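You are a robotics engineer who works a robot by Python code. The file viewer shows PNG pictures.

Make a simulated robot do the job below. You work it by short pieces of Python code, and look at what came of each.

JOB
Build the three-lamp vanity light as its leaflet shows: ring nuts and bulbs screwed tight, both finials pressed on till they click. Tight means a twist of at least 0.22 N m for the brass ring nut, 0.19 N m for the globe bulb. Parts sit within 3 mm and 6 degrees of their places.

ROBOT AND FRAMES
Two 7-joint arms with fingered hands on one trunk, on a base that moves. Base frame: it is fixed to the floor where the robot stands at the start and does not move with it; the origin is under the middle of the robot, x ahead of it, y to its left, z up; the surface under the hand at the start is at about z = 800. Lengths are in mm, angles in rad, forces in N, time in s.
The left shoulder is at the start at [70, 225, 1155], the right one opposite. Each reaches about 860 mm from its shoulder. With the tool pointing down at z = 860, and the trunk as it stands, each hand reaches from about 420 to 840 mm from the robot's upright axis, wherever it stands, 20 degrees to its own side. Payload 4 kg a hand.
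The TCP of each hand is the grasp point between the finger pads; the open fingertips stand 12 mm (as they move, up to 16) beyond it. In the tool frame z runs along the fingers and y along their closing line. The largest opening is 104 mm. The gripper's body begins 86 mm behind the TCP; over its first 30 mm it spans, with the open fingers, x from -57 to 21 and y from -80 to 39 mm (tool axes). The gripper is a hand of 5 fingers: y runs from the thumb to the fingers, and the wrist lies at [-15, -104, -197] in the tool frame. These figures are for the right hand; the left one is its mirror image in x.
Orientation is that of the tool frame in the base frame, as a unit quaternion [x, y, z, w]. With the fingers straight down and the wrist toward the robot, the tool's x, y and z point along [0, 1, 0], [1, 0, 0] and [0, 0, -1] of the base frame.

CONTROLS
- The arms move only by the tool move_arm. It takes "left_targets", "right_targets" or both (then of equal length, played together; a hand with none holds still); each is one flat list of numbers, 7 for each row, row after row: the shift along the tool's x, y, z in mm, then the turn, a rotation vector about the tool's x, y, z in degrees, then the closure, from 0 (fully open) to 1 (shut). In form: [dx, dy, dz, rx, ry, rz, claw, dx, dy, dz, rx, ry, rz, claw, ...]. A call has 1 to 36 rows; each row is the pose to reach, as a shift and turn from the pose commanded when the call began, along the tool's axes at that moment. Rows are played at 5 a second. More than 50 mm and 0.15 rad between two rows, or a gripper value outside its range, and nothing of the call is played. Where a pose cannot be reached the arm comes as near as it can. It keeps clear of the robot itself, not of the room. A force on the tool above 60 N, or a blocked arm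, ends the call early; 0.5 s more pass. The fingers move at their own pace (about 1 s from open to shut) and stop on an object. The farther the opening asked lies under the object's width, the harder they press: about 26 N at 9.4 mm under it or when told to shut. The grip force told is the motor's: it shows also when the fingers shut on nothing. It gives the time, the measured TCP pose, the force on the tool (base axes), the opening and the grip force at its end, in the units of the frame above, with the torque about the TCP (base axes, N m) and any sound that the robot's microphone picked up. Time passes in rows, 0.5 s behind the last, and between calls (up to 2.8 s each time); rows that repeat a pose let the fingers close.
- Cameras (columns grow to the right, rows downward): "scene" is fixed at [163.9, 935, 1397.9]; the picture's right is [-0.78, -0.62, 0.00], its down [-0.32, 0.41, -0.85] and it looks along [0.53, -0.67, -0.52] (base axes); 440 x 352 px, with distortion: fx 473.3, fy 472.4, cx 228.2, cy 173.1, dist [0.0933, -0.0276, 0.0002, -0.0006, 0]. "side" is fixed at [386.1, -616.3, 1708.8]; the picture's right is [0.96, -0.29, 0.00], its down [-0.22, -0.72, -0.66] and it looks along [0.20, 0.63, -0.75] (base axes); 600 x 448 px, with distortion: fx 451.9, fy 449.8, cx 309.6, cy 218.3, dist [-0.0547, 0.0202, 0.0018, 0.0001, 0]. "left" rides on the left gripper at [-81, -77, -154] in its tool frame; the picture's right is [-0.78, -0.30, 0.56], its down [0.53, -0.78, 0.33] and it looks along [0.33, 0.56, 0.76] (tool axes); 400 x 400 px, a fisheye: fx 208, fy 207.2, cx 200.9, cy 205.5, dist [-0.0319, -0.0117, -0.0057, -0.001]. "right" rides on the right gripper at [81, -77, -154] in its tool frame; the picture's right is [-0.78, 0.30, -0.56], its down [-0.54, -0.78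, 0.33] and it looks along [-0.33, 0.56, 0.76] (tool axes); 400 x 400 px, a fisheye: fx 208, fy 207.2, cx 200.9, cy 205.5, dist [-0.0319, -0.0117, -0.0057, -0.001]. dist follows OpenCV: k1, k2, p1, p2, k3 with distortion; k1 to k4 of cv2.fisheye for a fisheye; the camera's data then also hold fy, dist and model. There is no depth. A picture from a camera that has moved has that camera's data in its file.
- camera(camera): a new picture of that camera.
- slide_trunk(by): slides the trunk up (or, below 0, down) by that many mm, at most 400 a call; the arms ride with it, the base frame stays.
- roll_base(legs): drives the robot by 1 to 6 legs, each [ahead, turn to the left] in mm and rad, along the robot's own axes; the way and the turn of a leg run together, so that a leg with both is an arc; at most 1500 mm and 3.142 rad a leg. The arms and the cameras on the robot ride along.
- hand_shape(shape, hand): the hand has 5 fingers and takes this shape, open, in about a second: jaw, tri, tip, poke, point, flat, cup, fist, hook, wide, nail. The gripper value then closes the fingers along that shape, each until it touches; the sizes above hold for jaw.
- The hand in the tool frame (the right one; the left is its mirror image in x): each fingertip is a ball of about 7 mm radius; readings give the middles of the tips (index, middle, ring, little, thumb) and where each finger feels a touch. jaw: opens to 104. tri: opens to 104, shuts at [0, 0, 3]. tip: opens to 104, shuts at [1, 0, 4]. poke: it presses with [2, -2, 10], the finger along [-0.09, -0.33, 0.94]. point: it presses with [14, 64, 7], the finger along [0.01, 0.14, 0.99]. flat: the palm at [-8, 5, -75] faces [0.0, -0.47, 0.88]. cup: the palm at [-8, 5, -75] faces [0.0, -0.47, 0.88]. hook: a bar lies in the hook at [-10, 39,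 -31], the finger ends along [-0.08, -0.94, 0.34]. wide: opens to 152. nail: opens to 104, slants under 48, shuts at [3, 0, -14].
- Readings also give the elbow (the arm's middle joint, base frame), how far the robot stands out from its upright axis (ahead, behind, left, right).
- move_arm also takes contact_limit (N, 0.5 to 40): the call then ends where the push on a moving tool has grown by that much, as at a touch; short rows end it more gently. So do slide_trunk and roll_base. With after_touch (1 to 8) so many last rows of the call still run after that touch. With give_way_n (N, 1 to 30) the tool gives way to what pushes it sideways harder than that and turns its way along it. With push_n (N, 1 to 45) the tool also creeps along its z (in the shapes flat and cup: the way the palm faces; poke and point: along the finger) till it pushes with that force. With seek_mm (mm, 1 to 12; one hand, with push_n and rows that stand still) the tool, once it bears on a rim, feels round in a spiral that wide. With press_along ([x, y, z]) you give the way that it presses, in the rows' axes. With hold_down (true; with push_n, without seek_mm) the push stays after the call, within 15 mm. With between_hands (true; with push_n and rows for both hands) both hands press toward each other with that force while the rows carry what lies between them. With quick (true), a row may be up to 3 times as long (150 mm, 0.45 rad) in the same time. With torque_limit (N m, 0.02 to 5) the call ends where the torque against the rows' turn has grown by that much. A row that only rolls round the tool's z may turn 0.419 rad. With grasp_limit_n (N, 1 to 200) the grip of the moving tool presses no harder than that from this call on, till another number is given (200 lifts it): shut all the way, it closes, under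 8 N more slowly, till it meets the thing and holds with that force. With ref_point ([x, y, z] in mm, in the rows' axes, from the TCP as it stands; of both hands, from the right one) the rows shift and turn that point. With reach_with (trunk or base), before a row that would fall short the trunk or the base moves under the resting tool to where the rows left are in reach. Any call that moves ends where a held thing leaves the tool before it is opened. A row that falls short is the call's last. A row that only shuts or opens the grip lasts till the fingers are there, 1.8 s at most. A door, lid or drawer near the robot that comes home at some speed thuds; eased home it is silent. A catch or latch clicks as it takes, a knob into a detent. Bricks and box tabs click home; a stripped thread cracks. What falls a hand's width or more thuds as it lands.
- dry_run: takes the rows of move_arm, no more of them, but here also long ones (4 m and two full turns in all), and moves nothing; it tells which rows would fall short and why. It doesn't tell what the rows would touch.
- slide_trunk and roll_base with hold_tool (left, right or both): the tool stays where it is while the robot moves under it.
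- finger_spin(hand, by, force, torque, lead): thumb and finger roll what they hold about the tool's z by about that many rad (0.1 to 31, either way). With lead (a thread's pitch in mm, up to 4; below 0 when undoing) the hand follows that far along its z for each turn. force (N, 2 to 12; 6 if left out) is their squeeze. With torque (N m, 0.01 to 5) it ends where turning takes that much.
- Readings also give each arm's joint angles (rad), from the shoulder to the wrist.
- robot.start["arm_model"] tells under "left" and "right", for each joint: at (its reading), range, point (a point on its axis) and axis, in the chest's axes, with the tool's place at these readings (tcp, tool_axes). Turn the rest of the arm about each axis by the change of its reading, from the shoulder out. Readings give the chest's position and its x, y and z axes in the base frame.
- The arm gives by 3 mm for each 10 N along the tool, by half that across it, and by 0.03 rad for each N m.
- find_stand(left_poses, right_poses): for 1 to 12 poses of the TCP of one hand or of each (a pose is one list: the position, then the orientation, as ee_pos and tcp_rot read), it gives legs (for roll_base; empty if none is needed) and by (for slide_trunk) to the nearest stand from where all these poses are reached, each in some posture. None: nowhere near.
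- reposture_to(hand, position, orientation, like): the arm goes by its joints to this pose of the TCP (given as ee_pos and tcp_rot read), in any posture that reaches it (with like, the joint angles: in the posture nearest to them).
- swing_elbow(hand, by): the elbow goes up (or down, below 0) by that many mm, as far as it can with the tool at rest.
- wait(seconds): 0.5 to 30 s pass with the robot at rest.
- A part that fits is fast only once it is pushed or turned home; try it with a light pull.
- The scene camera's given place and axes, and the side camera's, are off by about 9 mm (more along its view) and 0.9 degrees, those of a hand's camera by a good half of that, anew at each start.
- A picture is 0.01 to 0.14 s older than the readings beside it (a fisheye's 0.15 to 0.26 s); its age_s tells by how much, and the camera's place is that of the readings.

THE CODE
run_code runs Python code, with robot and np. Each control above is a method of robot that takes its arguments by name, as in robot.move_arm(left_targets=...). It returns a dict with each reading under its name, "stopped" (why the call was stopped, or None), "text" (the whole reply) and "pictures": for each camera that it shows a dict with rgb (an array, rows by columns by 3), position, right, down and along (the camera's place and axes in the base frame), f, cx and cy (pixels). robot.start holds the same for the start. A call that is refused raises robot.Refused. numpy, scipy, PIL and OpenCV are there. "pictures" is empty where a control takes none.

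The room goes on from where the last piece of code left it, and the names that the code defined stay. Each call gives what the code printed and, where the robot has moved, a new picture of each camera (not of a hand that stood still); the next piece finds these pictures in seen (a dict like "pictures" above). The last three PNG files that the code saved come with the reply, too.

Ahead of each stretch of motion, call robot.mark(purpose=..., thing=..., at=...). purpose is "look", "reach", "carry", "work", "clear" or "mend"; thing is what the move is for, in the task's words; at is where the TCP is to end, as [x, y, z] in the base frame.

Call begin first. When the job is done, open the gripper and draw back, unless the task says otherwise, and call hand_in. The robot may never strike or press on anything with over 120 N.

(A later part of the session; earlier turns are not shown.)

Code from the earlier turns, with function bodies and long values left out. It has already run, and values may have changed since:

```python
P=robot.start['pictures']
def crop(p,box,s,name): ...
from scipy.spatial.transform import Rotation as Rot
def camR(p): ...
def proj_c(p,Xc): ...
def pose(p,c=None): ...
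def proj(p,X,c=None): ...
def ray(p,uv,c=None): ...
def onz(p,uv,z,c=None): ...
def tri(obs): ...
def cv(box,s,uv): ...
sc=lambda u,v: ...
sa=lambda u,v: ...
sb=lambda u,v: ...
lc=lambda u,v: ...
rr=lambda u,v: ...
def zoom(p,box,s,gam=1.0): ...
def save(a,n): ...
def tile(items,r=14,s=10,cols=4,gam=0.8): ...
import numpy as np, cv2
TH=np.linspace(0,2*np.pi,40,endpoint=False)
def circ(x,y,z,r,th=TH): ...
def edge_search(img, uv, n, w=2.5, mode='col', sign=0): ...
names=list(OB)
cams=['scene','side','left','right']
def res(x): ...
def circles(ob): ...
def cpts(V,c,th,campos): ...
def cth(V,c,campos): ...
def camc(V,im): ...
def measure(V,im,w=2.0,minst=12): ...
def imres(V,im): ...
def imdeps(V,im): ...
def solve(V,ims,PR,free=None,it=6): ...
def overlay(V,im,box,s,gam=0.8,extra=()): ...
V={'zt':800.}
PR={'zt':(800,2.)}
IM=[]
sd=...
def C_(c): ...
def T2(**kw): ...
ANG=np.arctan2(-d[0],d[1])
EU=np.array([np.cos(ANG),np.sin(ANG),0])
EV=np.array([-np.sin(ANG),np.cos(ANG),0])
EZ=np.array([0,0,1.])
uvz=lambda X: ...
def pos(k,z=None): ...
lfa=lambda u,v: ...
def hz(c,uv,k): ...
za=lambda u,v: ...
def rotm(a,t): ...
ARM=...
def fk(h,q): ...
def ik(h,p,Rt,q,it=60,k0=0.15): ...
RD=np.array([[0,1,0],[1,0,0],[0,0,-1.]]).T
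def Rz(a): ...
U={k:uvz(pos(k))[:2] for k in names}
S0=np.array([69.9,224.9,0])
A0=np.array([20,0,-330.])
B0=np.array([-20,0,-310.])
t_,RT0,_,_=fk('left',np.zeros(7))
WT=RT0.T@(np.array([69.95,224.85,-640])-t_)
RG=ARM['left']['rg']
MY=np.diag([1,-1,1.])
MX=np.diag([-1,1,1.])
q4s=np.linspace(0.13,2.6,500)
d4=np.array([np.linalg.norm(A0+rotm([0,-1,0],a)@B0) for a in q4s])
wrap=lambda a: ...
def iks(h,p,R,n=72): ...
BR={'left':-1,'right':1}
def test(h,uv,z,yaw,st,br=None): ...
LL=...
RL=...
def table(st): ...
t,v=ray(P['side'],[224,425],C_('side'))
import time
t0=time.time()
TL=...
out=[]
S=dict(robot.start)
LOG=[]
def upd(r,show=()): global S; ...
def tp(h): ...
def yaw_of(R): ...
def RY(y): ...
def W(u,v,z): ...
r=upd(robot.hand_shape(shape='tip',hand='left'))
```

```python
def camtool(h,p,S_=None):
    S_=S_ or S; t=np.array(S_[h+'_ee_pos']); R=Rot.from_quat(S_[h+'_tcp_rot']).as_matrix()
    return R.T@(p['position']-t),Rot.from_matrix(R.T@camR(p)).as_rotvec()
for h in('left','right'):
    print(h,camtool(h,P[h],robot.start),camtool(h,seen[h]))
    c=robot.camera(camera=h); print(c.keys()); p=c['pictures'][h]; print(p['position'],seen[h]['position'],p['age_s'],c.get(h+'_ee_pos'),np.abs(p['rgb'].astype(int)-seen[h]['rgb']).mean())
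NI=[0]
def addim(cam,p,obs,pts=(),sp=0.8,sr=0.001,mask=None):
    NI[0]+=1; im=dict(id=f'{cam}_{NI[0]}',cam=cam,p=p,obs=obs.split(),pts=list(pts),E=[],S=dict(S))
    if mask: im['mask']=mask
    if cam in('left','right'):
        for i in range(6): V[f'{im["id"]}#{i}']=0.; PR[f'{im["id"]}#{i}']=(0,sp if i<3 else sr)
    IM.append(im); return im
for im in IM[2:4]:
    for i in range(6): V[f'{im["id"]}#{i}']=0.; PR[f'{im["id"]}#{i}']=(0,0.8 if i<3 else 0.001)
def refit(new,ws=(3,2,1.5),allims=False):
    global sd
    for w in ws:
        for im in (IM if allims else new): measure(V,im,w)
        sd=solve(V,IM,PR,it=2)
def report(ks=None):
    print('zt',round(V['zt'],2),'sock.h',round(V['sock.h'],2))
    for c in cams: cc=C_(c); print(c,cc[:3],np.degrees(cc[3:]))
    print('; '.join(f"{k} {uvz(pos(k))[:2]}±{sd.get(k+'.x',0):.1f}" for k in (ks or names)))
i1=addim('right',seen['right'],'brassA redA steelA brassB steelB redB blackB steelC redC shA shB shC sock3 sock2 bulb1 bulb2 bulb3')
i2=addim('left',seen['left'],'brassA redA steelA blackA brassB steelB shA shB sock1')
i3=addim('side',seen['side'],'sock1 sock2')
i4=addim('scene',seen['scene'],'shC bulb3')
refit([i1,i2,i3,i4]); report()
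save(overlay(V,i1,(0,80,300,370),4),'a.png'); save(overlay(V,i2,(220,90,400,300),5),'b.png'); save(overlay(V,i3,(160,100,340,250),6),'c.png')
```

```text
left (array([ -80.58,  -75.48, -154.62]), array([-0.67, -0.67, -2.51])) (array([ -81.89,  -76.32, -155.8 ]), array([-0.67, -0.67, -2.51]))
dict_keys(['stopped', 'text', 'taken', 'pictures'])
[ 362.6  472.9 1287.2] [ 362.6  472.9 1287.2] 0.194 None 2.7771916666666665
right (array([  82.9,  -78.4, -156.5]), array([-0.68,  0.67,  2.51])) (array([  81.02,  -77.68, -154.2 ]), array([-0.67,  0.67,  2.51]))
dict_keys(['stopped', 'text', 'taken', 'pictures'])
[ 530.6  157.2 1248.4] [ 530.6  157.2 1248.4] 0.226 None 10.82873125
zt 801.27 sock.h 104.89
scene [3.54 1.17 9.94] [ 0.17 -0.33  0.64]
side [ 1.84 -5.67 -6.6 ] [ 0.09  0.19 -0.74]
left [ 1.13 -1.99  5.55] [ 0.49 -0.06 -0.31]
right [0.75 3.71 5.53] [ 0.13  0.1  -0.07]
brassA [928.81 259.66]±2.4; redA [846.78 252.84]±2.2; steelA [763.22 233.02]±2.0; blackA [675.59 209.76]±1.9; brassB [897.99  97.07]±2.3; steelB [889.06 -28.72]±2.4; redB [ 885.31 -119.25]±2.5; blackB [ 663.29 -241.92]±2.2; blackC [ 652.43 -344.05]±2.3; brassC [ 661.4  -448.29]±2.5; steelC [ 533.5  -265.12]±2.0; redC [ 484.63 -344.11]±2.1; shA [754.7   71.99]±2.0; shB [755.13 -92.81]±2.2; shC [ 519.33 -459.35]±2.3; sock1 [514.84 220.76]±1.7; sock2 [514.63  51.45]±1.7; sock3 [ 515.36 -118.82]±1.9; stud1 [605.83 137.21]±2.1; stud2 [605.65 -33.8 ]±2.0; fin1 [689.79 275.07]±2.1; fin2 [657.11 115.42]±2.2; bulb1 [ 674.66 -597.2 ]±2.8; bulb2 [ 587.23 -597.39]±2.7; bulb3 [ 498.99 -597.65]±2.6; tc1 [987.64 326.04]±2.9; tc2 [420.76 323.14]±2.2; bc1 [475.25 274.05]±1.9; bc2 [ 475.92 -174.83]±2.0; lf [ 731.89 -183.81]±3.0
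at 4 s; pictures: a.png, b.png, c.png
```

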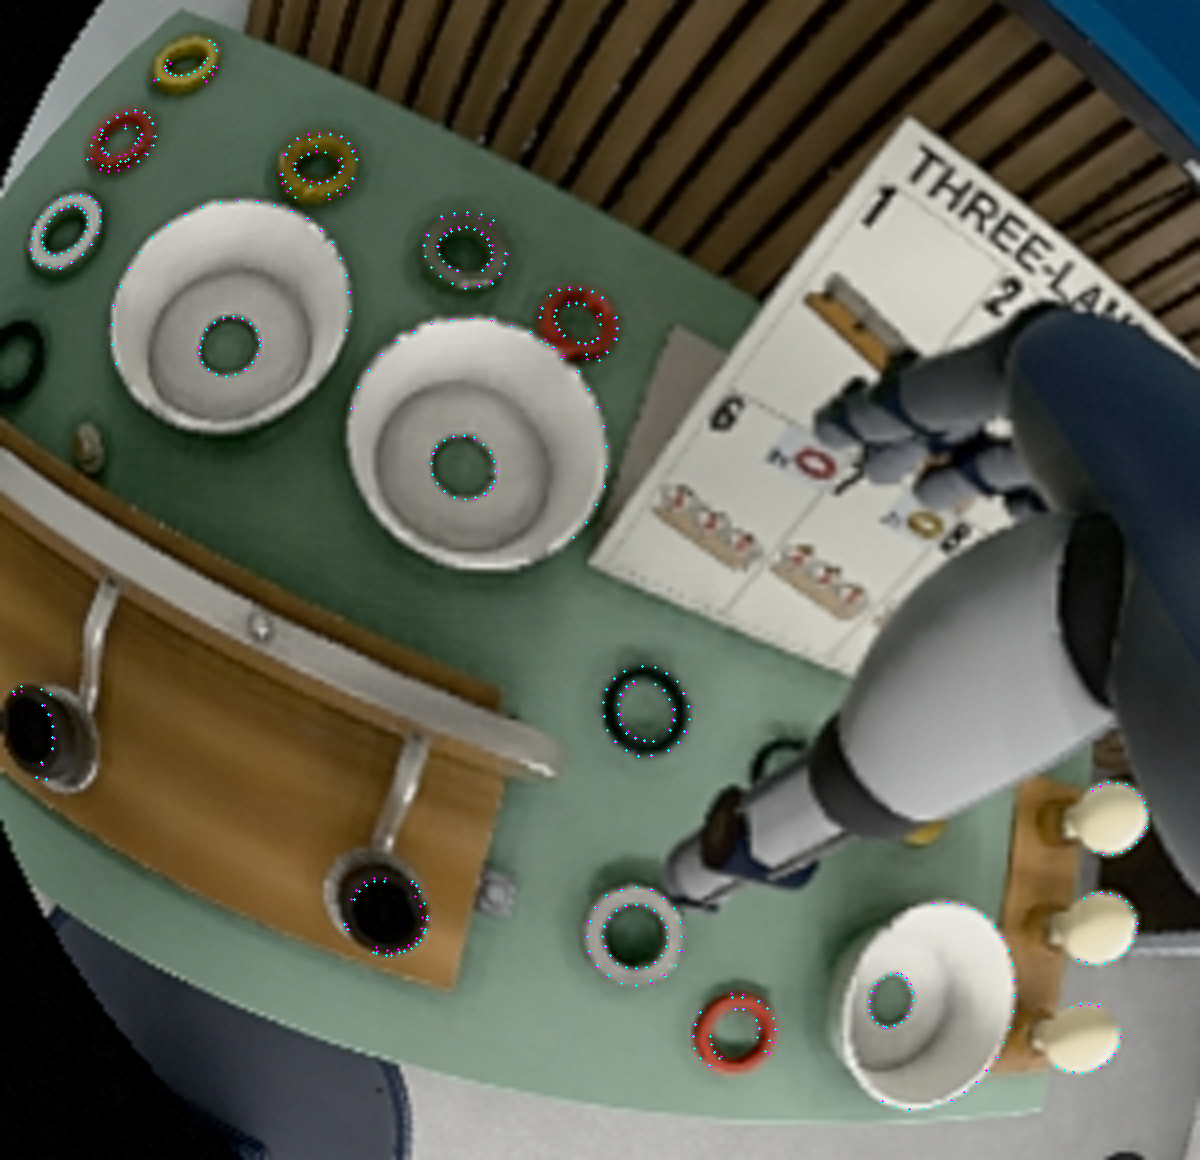

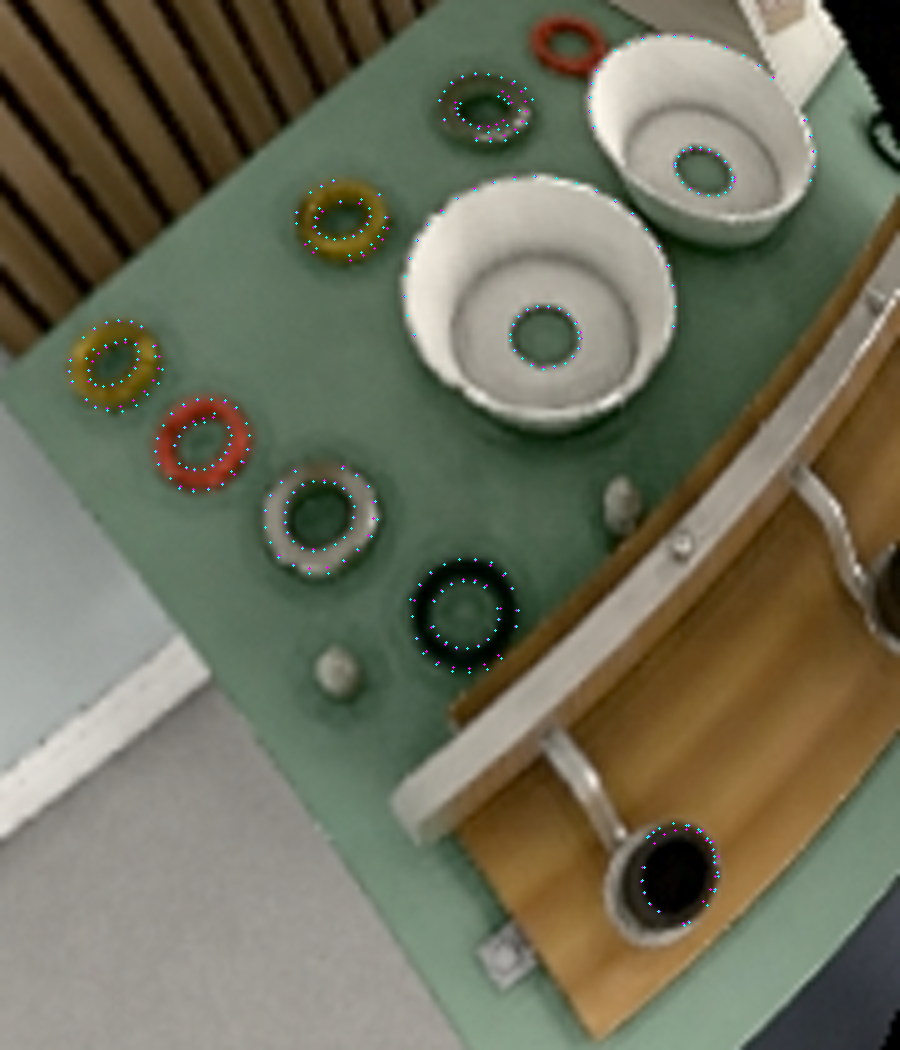

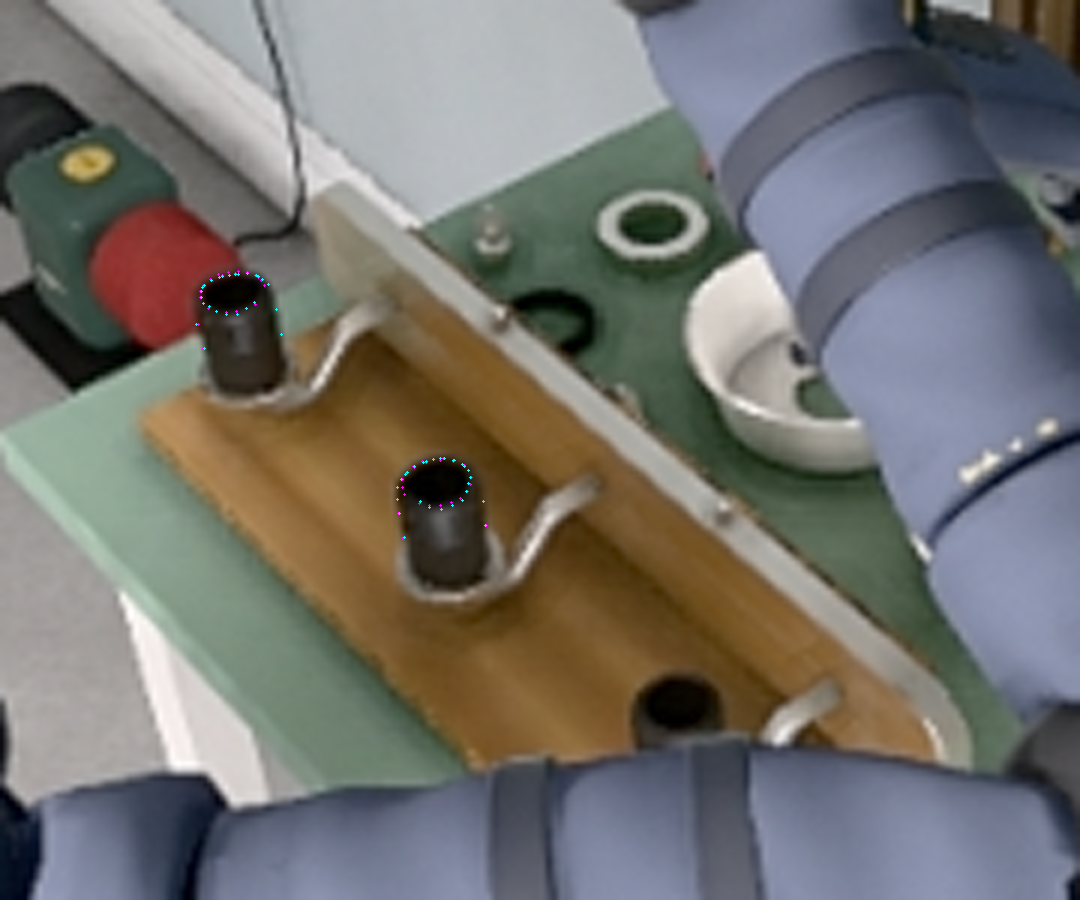

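```python
from scipy.spatial.transform import Slerp
CL={'left':0.,'right':0.}
CAMT={'left':np.array([-81.,-77,-154]),'right':np.array([81.,-77,-154])}
EST={}
def upd(r,quiet=False):
    global S
    S={**S,**r}; LOG.append({k:v for k,v in r.items() if k!='pictures'})
    LOG[-1]['cams']={k:(v['position'],camR(v)) for k,v in r.get('pictures',{}).items() if k in CAMT}
    if r.get('stopped'): print('STOPPED:',r['stopped'])
    return r
def best(h):
    # mean of the TCP reading and of the hand camera's place, which bear separate noise
    t,R=tp(h); c=LOG[-1].get('cams',{}).get(h)
    if c is not None: t=(t+c[0]-R@CAMT[h])/2
    return t,R
def curve(pts,rad=60):
    pts=[np.array(p,float) for p in pts]; out=[pts[0]]
    for i in range(1,len(pts)-1):
        a,b,c=pts[i-1:i+2]; la,lc_=np.linalg.norm(a-b),np.linalg.norm(c-b)
        ra=min(rad,la*(0.5 if i>1 else 0.75)); rc=min(rad,lc_*(0.5 if i<len(pts)-2 else 0.75))
        p0=b+(a-b)/la*ra; p2=b+(c-b)/lc_*rc
        out+=list(np.linspace(out[-1],p0,12)[1:]); s=np.linspace(0,1,15)[1:,None]; out+=list((1-s)**2*p0+2*s*(1-s)*b+s*s*p2)
    out+=list(np.linspace(out[-1],pts[-1],12)[1:]); out=np.array(out)
    L=np.r_[0,np.cumsum(np.linalg.norm(np.diff(out,axis=0),axis=1))]
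    return out,L
def ease(n,a=0.25):
    t=np.arange(1,n+1)/n; v=1/(1-a)
    return np.where(t<a,v*t*t/(2*a),np.where(t>1-a,1-v*(1-t)**2/(2*a),v*(t-a/2)))
def plan(h,pts,R1=None,claw=None,rad=60,step=44,rw=(0,1),cw=(0,0.8),n=None,hold=0,start=None):
    t0,R0=start or best(h); R1=R0 if R1 is None else R1
    C,L=curve([t0]+list(pts),rad); rv=Rot.from_matrix(R1@R0.T).as_rotvec(); ang=np.linalg.norm(rv)
    nmin=int(np.ceil(max(L[-1]/step,ang/0.14/(rw[1]-rw[0]),1)/0.75)); n=max(n or 0,nmin)
    s=ease(n); c0=CL[h]; c1=c0 if claw is None else claw; poses=[]
    for k,x in enumerate(s):
        p=np.array([np.interp(x*L[-1],L,C[:,i]) for i in range(3)])
        f=np.clip((x-rw[0])/(rw[1]-rw[0]),0,1); g=np.clip((x-cw[0])/(cw[1]-cw[0]),0,1)
        poses.append((p,Rot.from_rotvec(rv*f).as_matrix()@R0,c0+(c1-c0)*g))
    poses+=[poses[-1]]*hold
    return torows(t0,R0,poses)
def torows(t0,R0,poses):
    return np.array([np.r_[R0.T@(p-t0),np.degrees(Rot.from_matrix(R0.T@R).as_rotvec()),c] for p,R,c in poses])
def status(h):
    t,R=best(h); tilt=np.degrees(np.array([R[:,2]@EU,R[:,2]@EV]))
    print(h,'uvz',uvz(t),'yaw %.1f'%yaw_of(R),'tilt',tilt,'F',np.array(S[h+'_force']),'T',np.array(S[h+'_wrist_torque']),'open',S[h+'_opening'],'grip',S[h+'_grip_force'])
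    ft=np.array(S[h+'_fingertips']); print('   tips',ft[0],ft[1],ft[4],'q',np.array(S[h+'_joint angles']),'elbow',uvz(np.array(S[h+'_elbow'])))
KNOWN=set(robot.start)|{'pictures','text','stopped'}
def run(left=None,right=None,**kw):
    a={}
    if left is not None and right is not None:
        n=max(len(left),len(right)); left=np.vstack([left]+[left[-1:]]*(n-len(left))); right=np.vstack([right]+[right[-1:]]*(n-len(right)))
    for h,rows in(('left',left),('right',right)):
        if rows is not None: a[h+'_targets']=[round(float(x),3) for x in np.ravel(rows)]
    r=upd(robot.move_arm(**a,**kw))
    for h,rows in(('left',left),('right',right)):
        if rows is not None: CL[h]=float(np.array(rows)[-1][6]); status(h)
    for k in r:
        if k not in KNOWN: print('  ',k,':',r[k])
    return r
def dry(left=None,right=None):
    if left is not None and right is not None:
        n=max(len(left),len(right)); left=np.vstack([left]+[left[-1:]]*(n-len(left))); right=np.vstack([right]+[right[-1:]]*(n-len(right)))
    r=robot.dry_run(**{h+'_targets':[round(float(x),3) for x in np.ravel(rows)] for h,rows in(('left',left),('right',right)) if rows is not None}); print('DRY',r['text']); return r
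def mark(p,thing,X): robot.mark(purpose=p,thing=thing,at=[round(float(x),1) for x in X])
T=pos('fin1',875)
rows=plan('left',[pos('fin1',960),T],RY(-60),claw=0.56); print(len(rows)); dry(left=rows)
mark('reach','finial',T); r=run(left=rows); print(r['pictures'].keys())
```

```text
9
DRY every row is in reach
left fingertips at the last pose, as now bent (base frame): [[564.0, 500.0, 872.0], [521.0, 541.0, 918.0], [527.0, 557.0, 925.0], [533.0, 568.0, 930.0], [471.0, 567.0, 873.0]]
left uvz [690.37 275.3  875.2 ] yaw -60.2 tilt [-0.21 -0.36] F [ 0.1 -0.1 -0.8] T [ 0.    0.03 -0.01] open 45.8 grip 0.1
   tips [-0.6 29.9  3.7] [  8.4  -3.9 -46.7] [  0.5 -31.4   3.2] q [ 0.45  1.04 -0.27  1.63  1.52 -1.31 -0.72] elbow [ 356.82  456.39 1008.1 ]
   left joints allow a turn about the tool's z of : [2.443, -3.316]
dict_keys([])
at 6 s; pictures: scene, left, side
```

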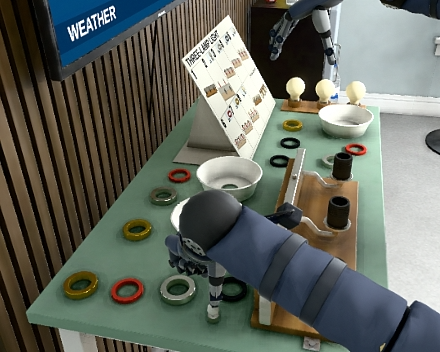

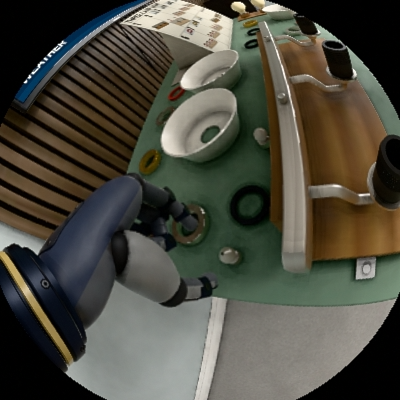

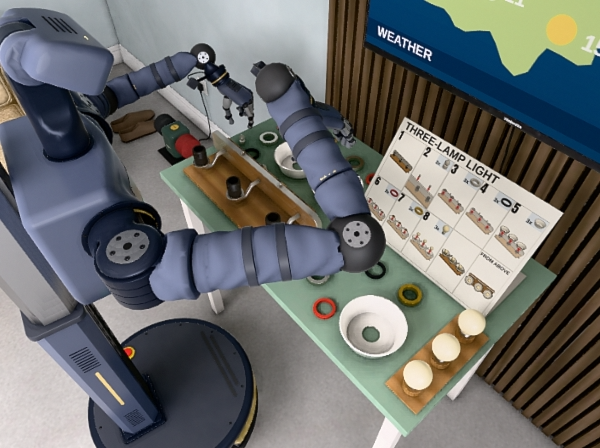

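```python
def look(h):
    p=robot.camera(camera=h)['pictures'][h]
    if h in CAMT: LOG[-1].setdefault('cams',{})[h]=(p['position'],camR(p))
    return p
pl=look('left')
i5=addim('left',pl,'blackA brassB shA shB sock2 sock3 blackB')
refit([i5],(4,3,2,1.5)); report()
def tips(h,im,idx=(0,4)):
    t,R=best(h); return [t+R@np.array(S[h+'_fingertips'][i]) for i in idx]
def sph(X,r,im):
    V.update({'_x':X[0],'_y':X[1],'_z':X[2],'_r':r}); return cpts(V,('_x','_y',['_z'],'_r','sphere'),TH,pose(im['p'],camc(V,im))[1])
def fincirc(k): 
    x,y=pos(k)[:2]; return [circ(x,y,V['zt'],9),sph([x,y,V['zt']+21],9,i5),np.array([[x,y,V['zt']+34]])]
ex=[sph(X,7,i5) for X in tips('left',i5)]+fincirc('fin1')+fincirc('fin2')+[circ(*pos(k)[:2],z,4.2,TH[::3]) for k in('stud1','stud2') for z in(890,898)]
save(overlay(V,i5,(130,0,400,310),4,extra=ex),'a.png'); save(overlay(V,i5,(160,180,280,310),9,extra=ex),'b.png'); save(zoom(pl,(160,180,280,310),9,0.7),'c.png')
```

```text
zt 801.84 sock.h 104.64
scene [ 6.43  1.07 10.  ] [ 0.2  -0.29  0.68]
side [-0.47 -3.45 -8.88] [ 0.11  0.21 -0.72]
left [ 2.86 -0.15  2.67] [ 0.53 -0.09 -0.37]
right [1.55 6.54 4.08] [ 0.09  0.11 -0.05]
brassA [925.57 258.54]±1.5; redA [843.59 251.76]±1.4; steelA [760.07 231.98]±1.3; blackA [672.51 209.02]±1.2; brassB [894.58  95.81]±1.5; steelB [885.77 -29.93]±1.6; redB [ 881.93 -120.54]±1.7; blackB [ 659.83 -242.99]±1.5; blackC [ 648.92 -345.16]±1.7; brassC [ 657.73 -449.39]±1.9; steelC [ 530.03 -266.13]±1.5; redC [ 481.09 -345.09]±1.6; shA [751.49  70.85]±1.3; shB [751.71 -93.98]±1.4; shC [ 515.73 -460.38]±1.8; sock1 [511.51 219.79]±1.2; sock2 [511.38  50.57]±1.2; sock3 [ 511.92 -119.79]±1.3; stud1 [602.59 136.35]±1.6; stud2 [602.34 -34.76]±1.5; fin1 [686.67 274.1 ]±1.5; fin2 [653.88 114.49]±1.7; bulb1 [ 670.95 -598.27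]±2.2; bulb2 [ 583.55 -598.43]±2.1; bulb3 [ 495.28 -598.66]±2.1; tc1 [984.47 324.83]±2.2; tc2 [417.62 322.28]±1.7; bc1 [472.17 273.16]±1.4; bc2 [ 472.55 -175.83]±1.6; lf [ 728.44 -184.94]±2.5
at 6 s; pictures: a.png, b.png, c.png
```

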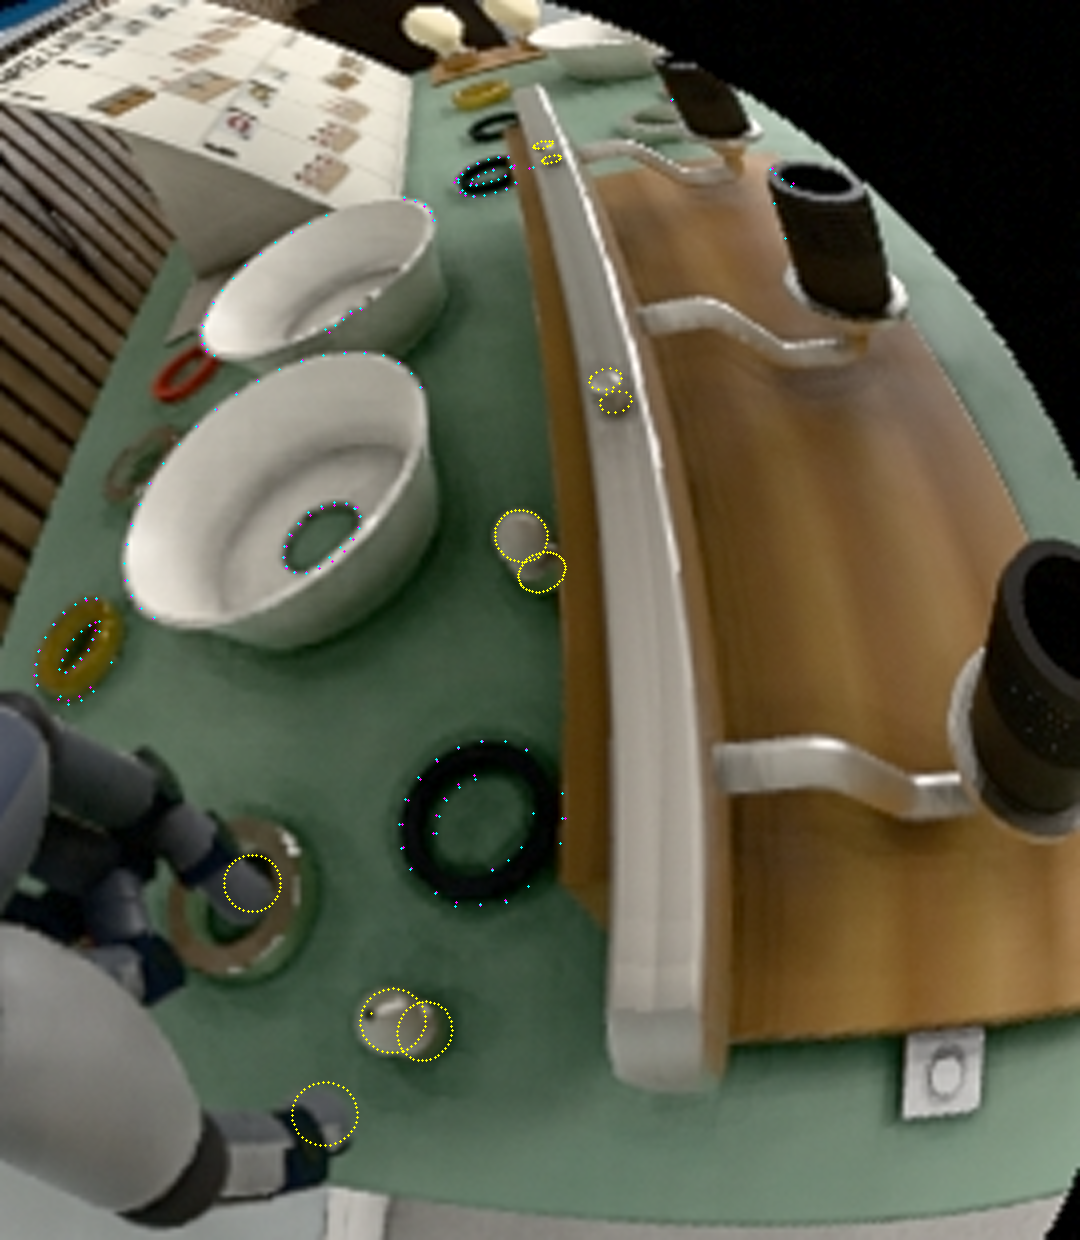

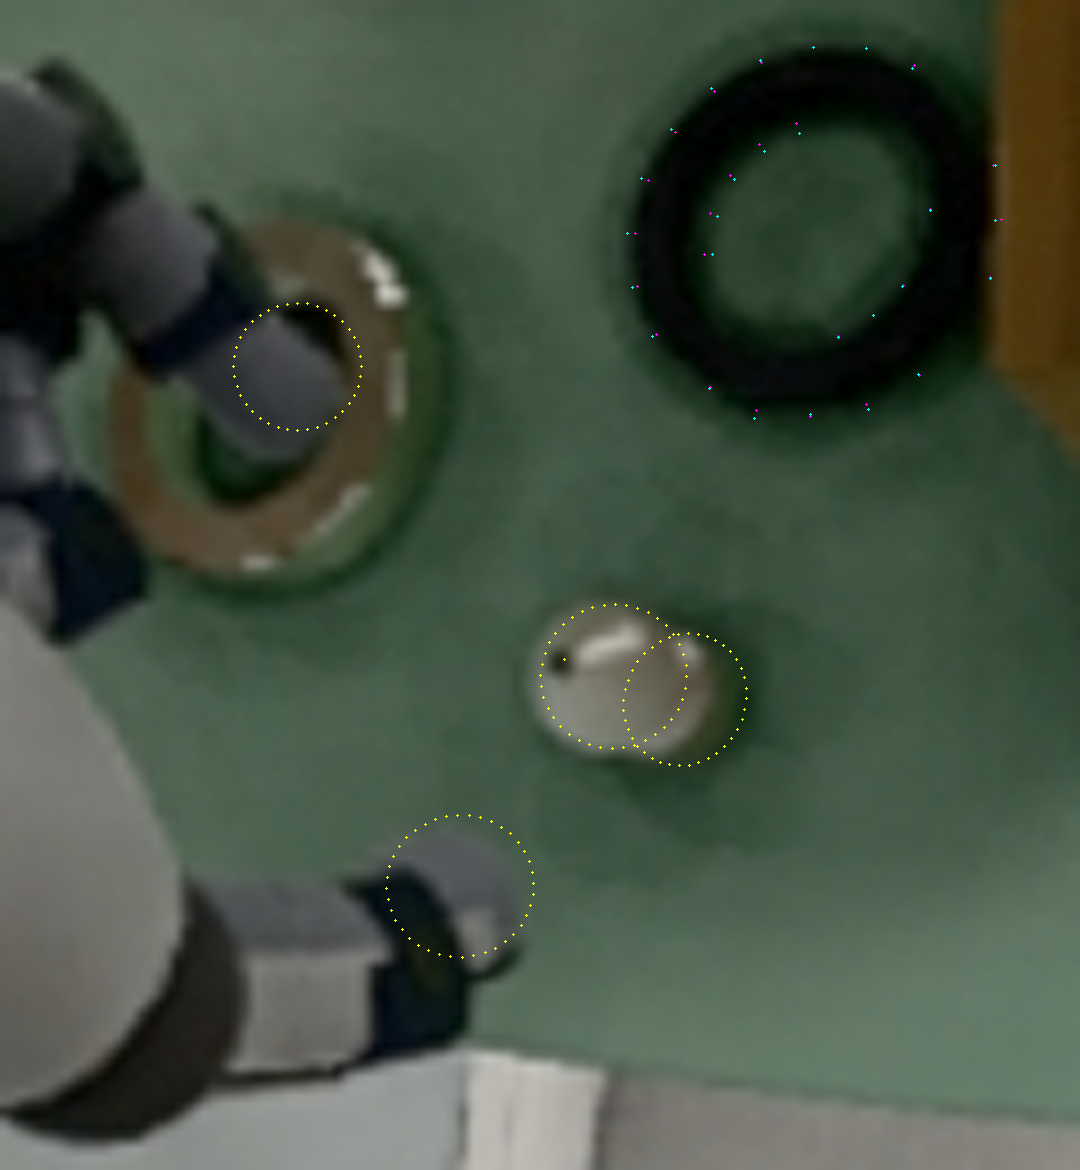

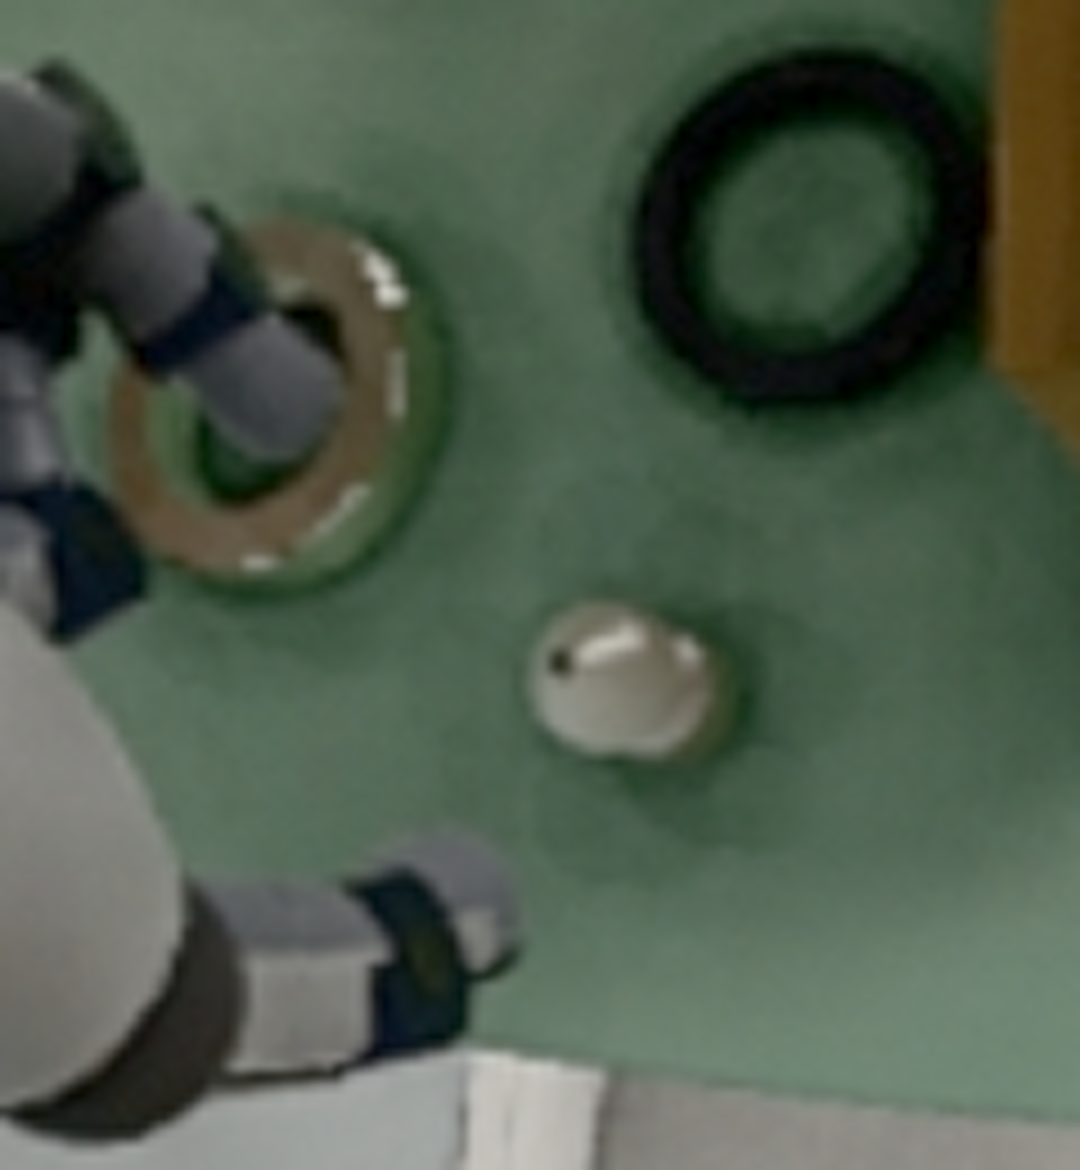

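```python
np.set_printoptions(precision=4)
for im in IM:
    if im['cam'] in CAMT: print(im['id'],*camtool(im['cam'],im['p'],im.get('S',robot.start)), np.degrees(im['p']['along'][2]))
np.set_printoptions(precision=2)
RM={h:Rot.from_rotvec([camtool(h,im['p'],im.get('S',robot.start))[1] for im in IM if im['cam']==h]).mean().as_matrix() for h in CAMT}
print(RM)
def chestfk(h,S_):
    Rc=np.array(S_['chest axes']).T; t,R,_,_=fk(h,np.array(S_[h+'_joint angles'])); return Rc@t+np.array(S_['chest position']),Rc@R
for L in [robot.start]+LOG:
    print([ (chestfk(h,L)[0]-L[h+'_ee_pos']) for h in CAMT],L['chest position'])
save(np.hstack([zoom(im['p'],b,6,0.6) for im,b in((IM[2],(140,170,240,340)),(i2,(140,170,240,340)))]),'a.png')
save(np.hstack([zoom(im['p'],b,6,0.6) for im,b in((IM[3],(150,160,250,330)),(i1,(150,160,250,330)))]),'b.png')
```

```text
left0 [ -80.5815  -75.4815 -154.621 ] [-0.6702 -0.6692 -2.5091] -43.676572722822655
right0 [  82.9  -78.4 -156.5] [-0.6755  0.6728  2.5058] -43.56198116379649
right_1 [  81.0188  -77.6792 -154.2   ] [-0.6743  0.6687  2.5087] -43.676572722822655
left_2 [ -81.8889  -76.3224 -155.8   ] [-0.6725 -0.6731 -2.507 ] -43.61927694330957
left_5 [ -83.0885  -76.5798 -155.1525] [-0.6759 -0.6722 -2.5043] -43.56198116379649
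{'left': array([[-0.78,  0.53,  0.33],
       [-0.3 , -0.78,  0.56],
       [ 0.56,  0.33,  0.76]]), 'right': array([[-0.78, -0.53, -0.34],
       [ 0.3 , -0.78,  0.56],
       [-0.56,  0.33,  0.76]])}
[array([-0.16,  0.07, -0.54]), array([-1.43,  0.08,  0.46])] [-0.6, 0.0, 1154.7]
[array([ 1.11, -1.31, -0.92]), array([ 0.79,  0.54, -1.78])] [125.2, 30.9, 1154.0]
[array([1.  , 1.44, 0.45]), array([ 1.07, -0.32, -0.66])] [125.9, 32.7, 1155.2]
[array([-0.25,  0.41, -0.31]), array([ 1.04,  0.12, -0.59])] [125.8, 32.7, 1155.2]
at 6 s; pictures: a.png, b.png
```

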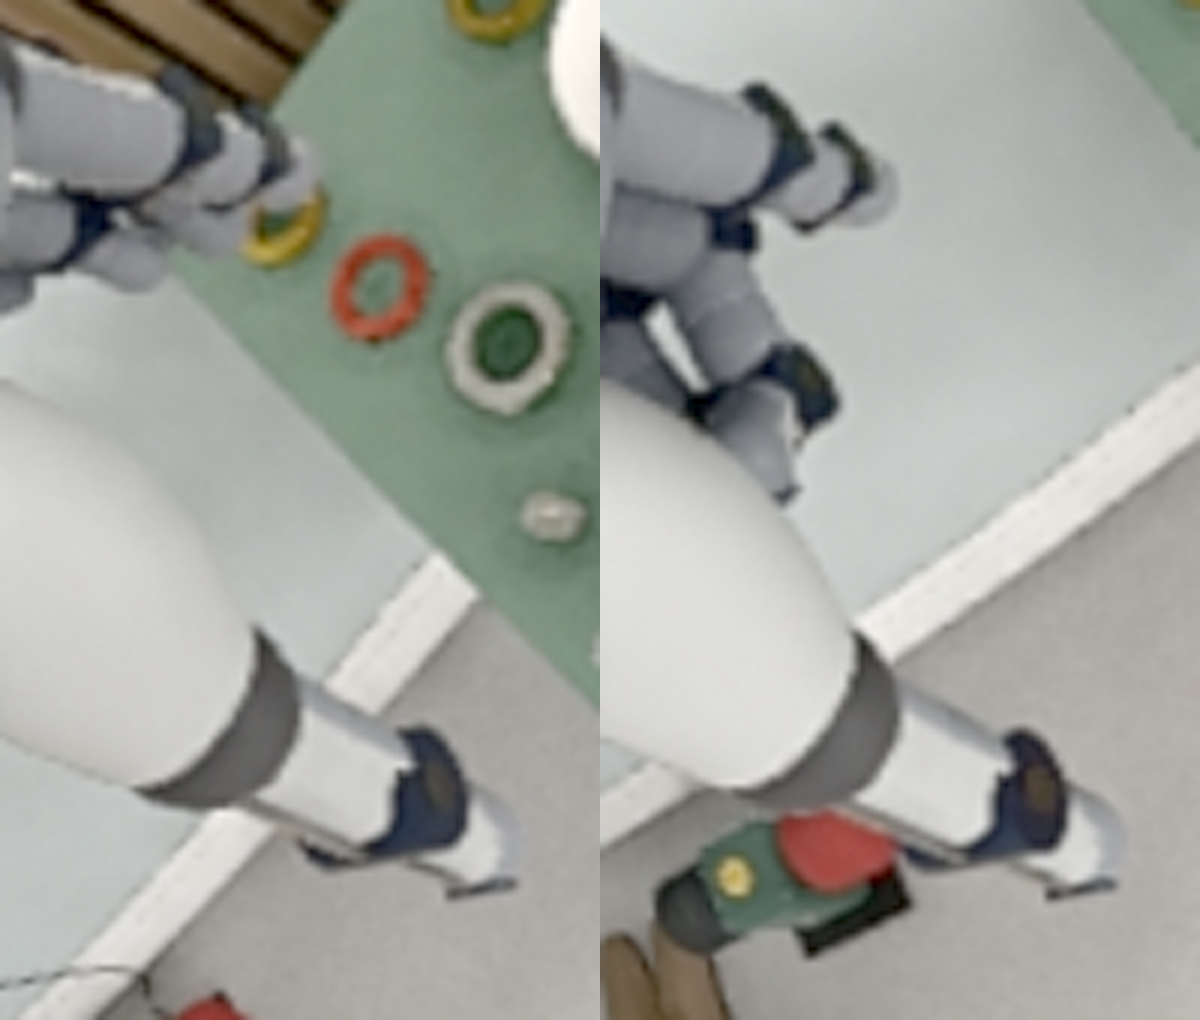

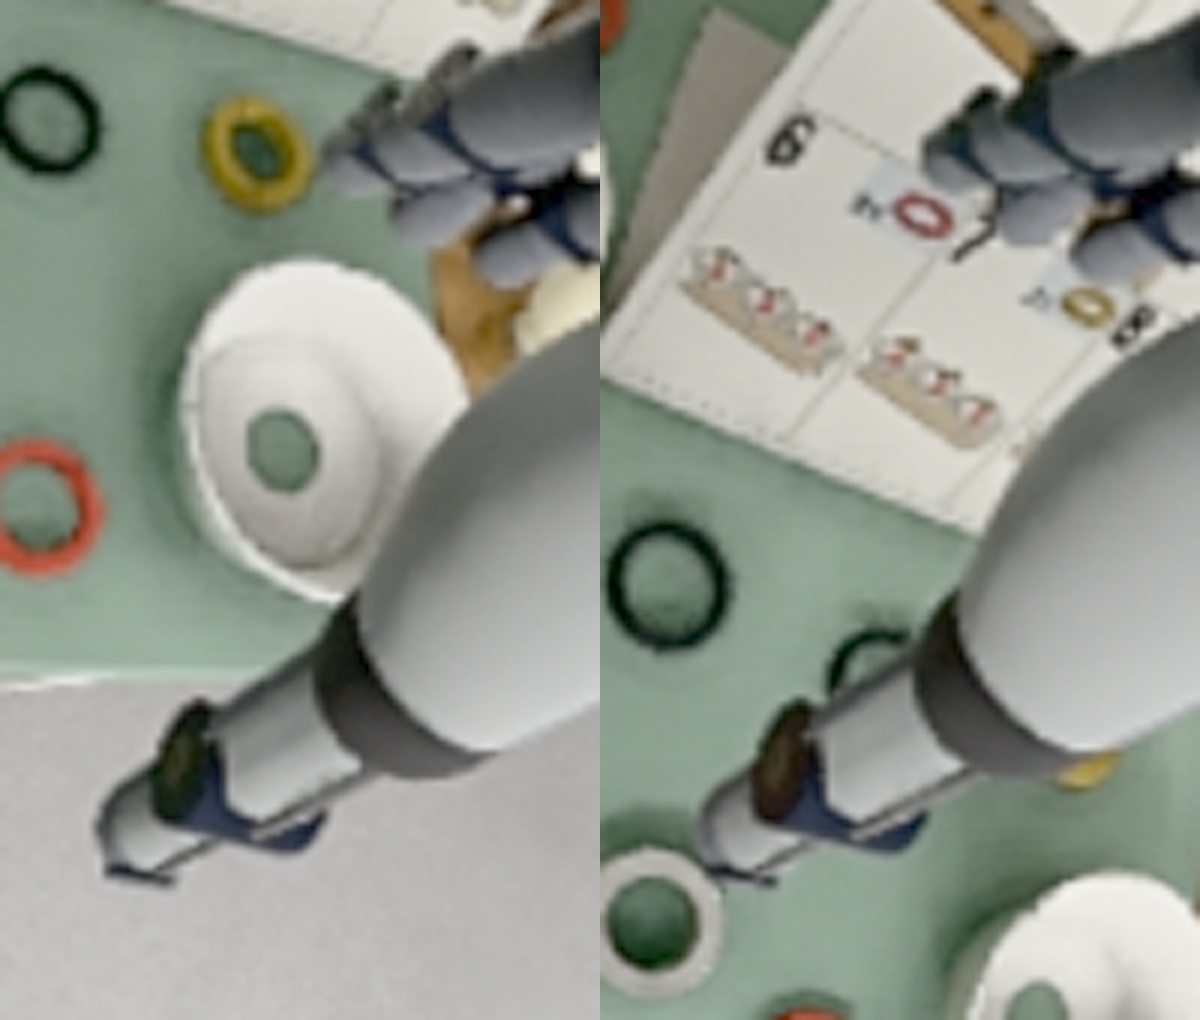

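```python
RM={'left':Rot.from_rotvec([-0.6735,-0.6712,-2.5071]).as_matrix(),'right':Rot.from_rotvec([-0.6735,0.6712,2.5071]).as_matrix()}
CH0=[0]   # first log entry of the present stand
def chest(S_):
    c=np.array(S_['chest position']); A=np.array([L['chest position'] for L in LOG[CH0[0]:] if 'chest position' in L]+[c])
    ok=np.abs(A-c).max(1)<3.0; Rs=np.array([np.array(L['chest axes']).T for L in LOG[CH0[0]:] if 'chest position' in L]+[np.array(S_['chest axes']).T])
    return A[ok].mean(0),Rot.from_matrix(Rs[ok]).mean().as_matrix()
def fuse(h,S_,cam=None):
    ts=[np.array(S_[h+'_ee_pos'])]; Rs=[Rot.from_quat(S_[h+'_tcp_rot']).as_matrix()]
    c,Rc=chest(S_); t,R,_,_=fk(h,np.array(S_[h+'_joint angles']))
    Rs.append(Rc@R)
    if cam is not None: Rs.append(cam[1]@RM[h].T)
    Rm=Rot.from_matrix(np.array(Rs)).mean().as_matrix(); w=[1.]
    if np.linalg.norm(Rc@t+c-ts[0])<3: ts.append(Rc@t+c); w.append(0.7)
    if cam is not None: ts.append(cam[0]-Rm@CAMT[h]); w.append(0.8)
    return np.average(ts,axis=0,weights=w),Rm
def best(h): return fuse(h,S,LOG[-1].get('cams',{}).get(h))
def setpose(p,h,t,R):
    p=dict(p); Rc=R@RM[h]; p.update(position=t+R@CAMT[h],right=Rc[:,0],down=Rc[:,1],along=Rc[:,2],tool=(t,R)); return p
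for im in IM:
    h=im['cam']
    if h in CAMT:
        t,R=fuse(h,im.get('S',robot.start),(im['p']['position'],camR(im['p']))); im['p']=setpose(im['p'],h,t,R)
        for i in range(6): PR[f'{im["id"]}#{i}']=(0,0.45 if i<3 else 0.0013)
def look(h):
    p=robot.camera(camera=h)['pictures'][h]
    if h in CAMT:
        LOG[-1].setdefault('cams',{})[h]=(p['position'],camR(p)); p=setpose(p,h,*best(h))
    return p
TI={h:dict(id='tool'+h,cam=h,p=setpose(P[h],h,np.zeros(3),np.eye(3)),obs=[],pts=[],E=[]) for h in CAMT}
def addtip(h,X,uv,sg=0.8):
    nm=f'tip{h}{len(TI[h]["pts"])}'
    for a,b in zip('xyz',X): V[nm+'.'+a]=float(b); PR[nm+'.'+a]=(float(b),0.4)
    TI[h]['pts'].append((nm,np.array(uv),sg))
addtip('left',[0.7,55.7,2.9],(182.5,200.8)); addtip('left',[-0.8,-59.1,2.6],(219.2,310.0)); addtip('left',[-0.6,29.9,3.7],(190.8,222.8)); addtip('left',[0.5,-31.4,3.2],(208.9,279.8))
addtip('right',[-0.4,-59.2,2.0],(174.2,299.2)); addtip('right',[6.3,58.2,2.9],(209.7,185.8))
IM+=list(TI.values())
_addim=addim
def addim(cam,p,obs,pts=(),mask=None): return _addim(cam,p,obs,pts,0.45,0.0013,mask)
i5['obs']='blackA brassB shA shB blackB'.split()
save(tile([(pl,proj(i5['p'],pos(k,z),camc(V,i5))[0]) for k,z in[('stud1',894),('stud2',894),('fin2',820)]],14,14,3,1),'c.png')
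print([proj(i5['p'],pos(k,z),camc(V,i5))[0] for k,z in[('stud1',894),('stud2',894),('fin2',820)]])
i5['pts']=[('fin1',cv((160,180),9,(606,679)),0.4)]
refit([i5],(2,1.5),allims=True); report()
for h in CAMT: print(h,imres(V,TI[h])*0.8)
print(V['fin1.z'],[V[f'{i5["id"]}#{i}'] for i in range(3)])
ex=[sph(X,7,i5) for X in tips('left',i5)]+fincirc('fin1')+fincirc('fin2')+[circ(*pos(k)[:2],z,4.2,TH[::3]) for k in('stud1','stud2') for z in(890,898)]
save(overlay(V,i5,(130,0,400,310),4,extra=ex),'a.png')
```

```text
[array([282.47,  95.48]), array([266.52,  36.59]), array([260.68, 133.46])]
zt 800.53 sock.h 104.69
scene [ 6.94  0.83 10.48] [ 0.15 -0.31  0.64]
side [ 0.44 -1.67 -9.13] [ 0.11  0.2  -0.74]
left [ 4.07 -1.93  2.49] [ 0.49 -0.1  -0.39]
right [1.94 7.55 4.45] [ 0.12  0.08 -0.05]
brassA [925.76 257.87]±1.1; redA [843.69 251.07]±0.9; steelA [760.02 231.12]±0.8; blackA [672.25 207.9 ]±0.7; brassB [894.7   94.93]±1.0; steelB [885.94 -30.9 ]±1.1; redB [ 881.86 -121.59]±1.2; blackB [ 659.83 -244.26]±1.0; blackC [ 648.91 -346.43]±1.1; brassC [ 657.86 -450.71]±1.3; steelC [ 529.97 -267.46]±0.9; redC [ 481.01 -346.47]±1.0; shA [751.51  69.83]±0.8; shB [751.77 -95.12]±0.9; shC [ 515.71 -461.78]±1.1; sock1 [511.12 218.3 ]±0.6; sock2 [511.04  49.33]±0.6; sock3 [ 511.66 -121.08]±0.7; stud1 [602.32 135.36]±1.2; stud2 [602.2  -36.13]±1.1; fin1 [686.33 273.6 ]±1.0; fin2 [653.67 113.54]±1.4; bulb1 [ 671.15 -599.73]±1.5; bulb2 [ 583.62 -599.92]±1.4; bulb3 [ 495.3  -600.17]±1.4; tc1 [984.68 324.2 ]±1.9; tc2 [417.12 321.51]±1.4; bc1 [471.7  272.16]±0.9; bc2 [ 472.3  -177.02]±1.1; lf [ 728.41 -186.15]±2.2
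left [ 0.22  1.13  0.3  -1.12 -0.17 -1.1  -0.3   0.01]
right [ 0.59 -0.27 -0.55  0.34]
823.2894956511608 [np.float64(-0.2972447648968075), np.float64(0.2855878180422899), np.float64(-0.2679204390464672)]
at 6 s; pictures: c.png, a.png
```

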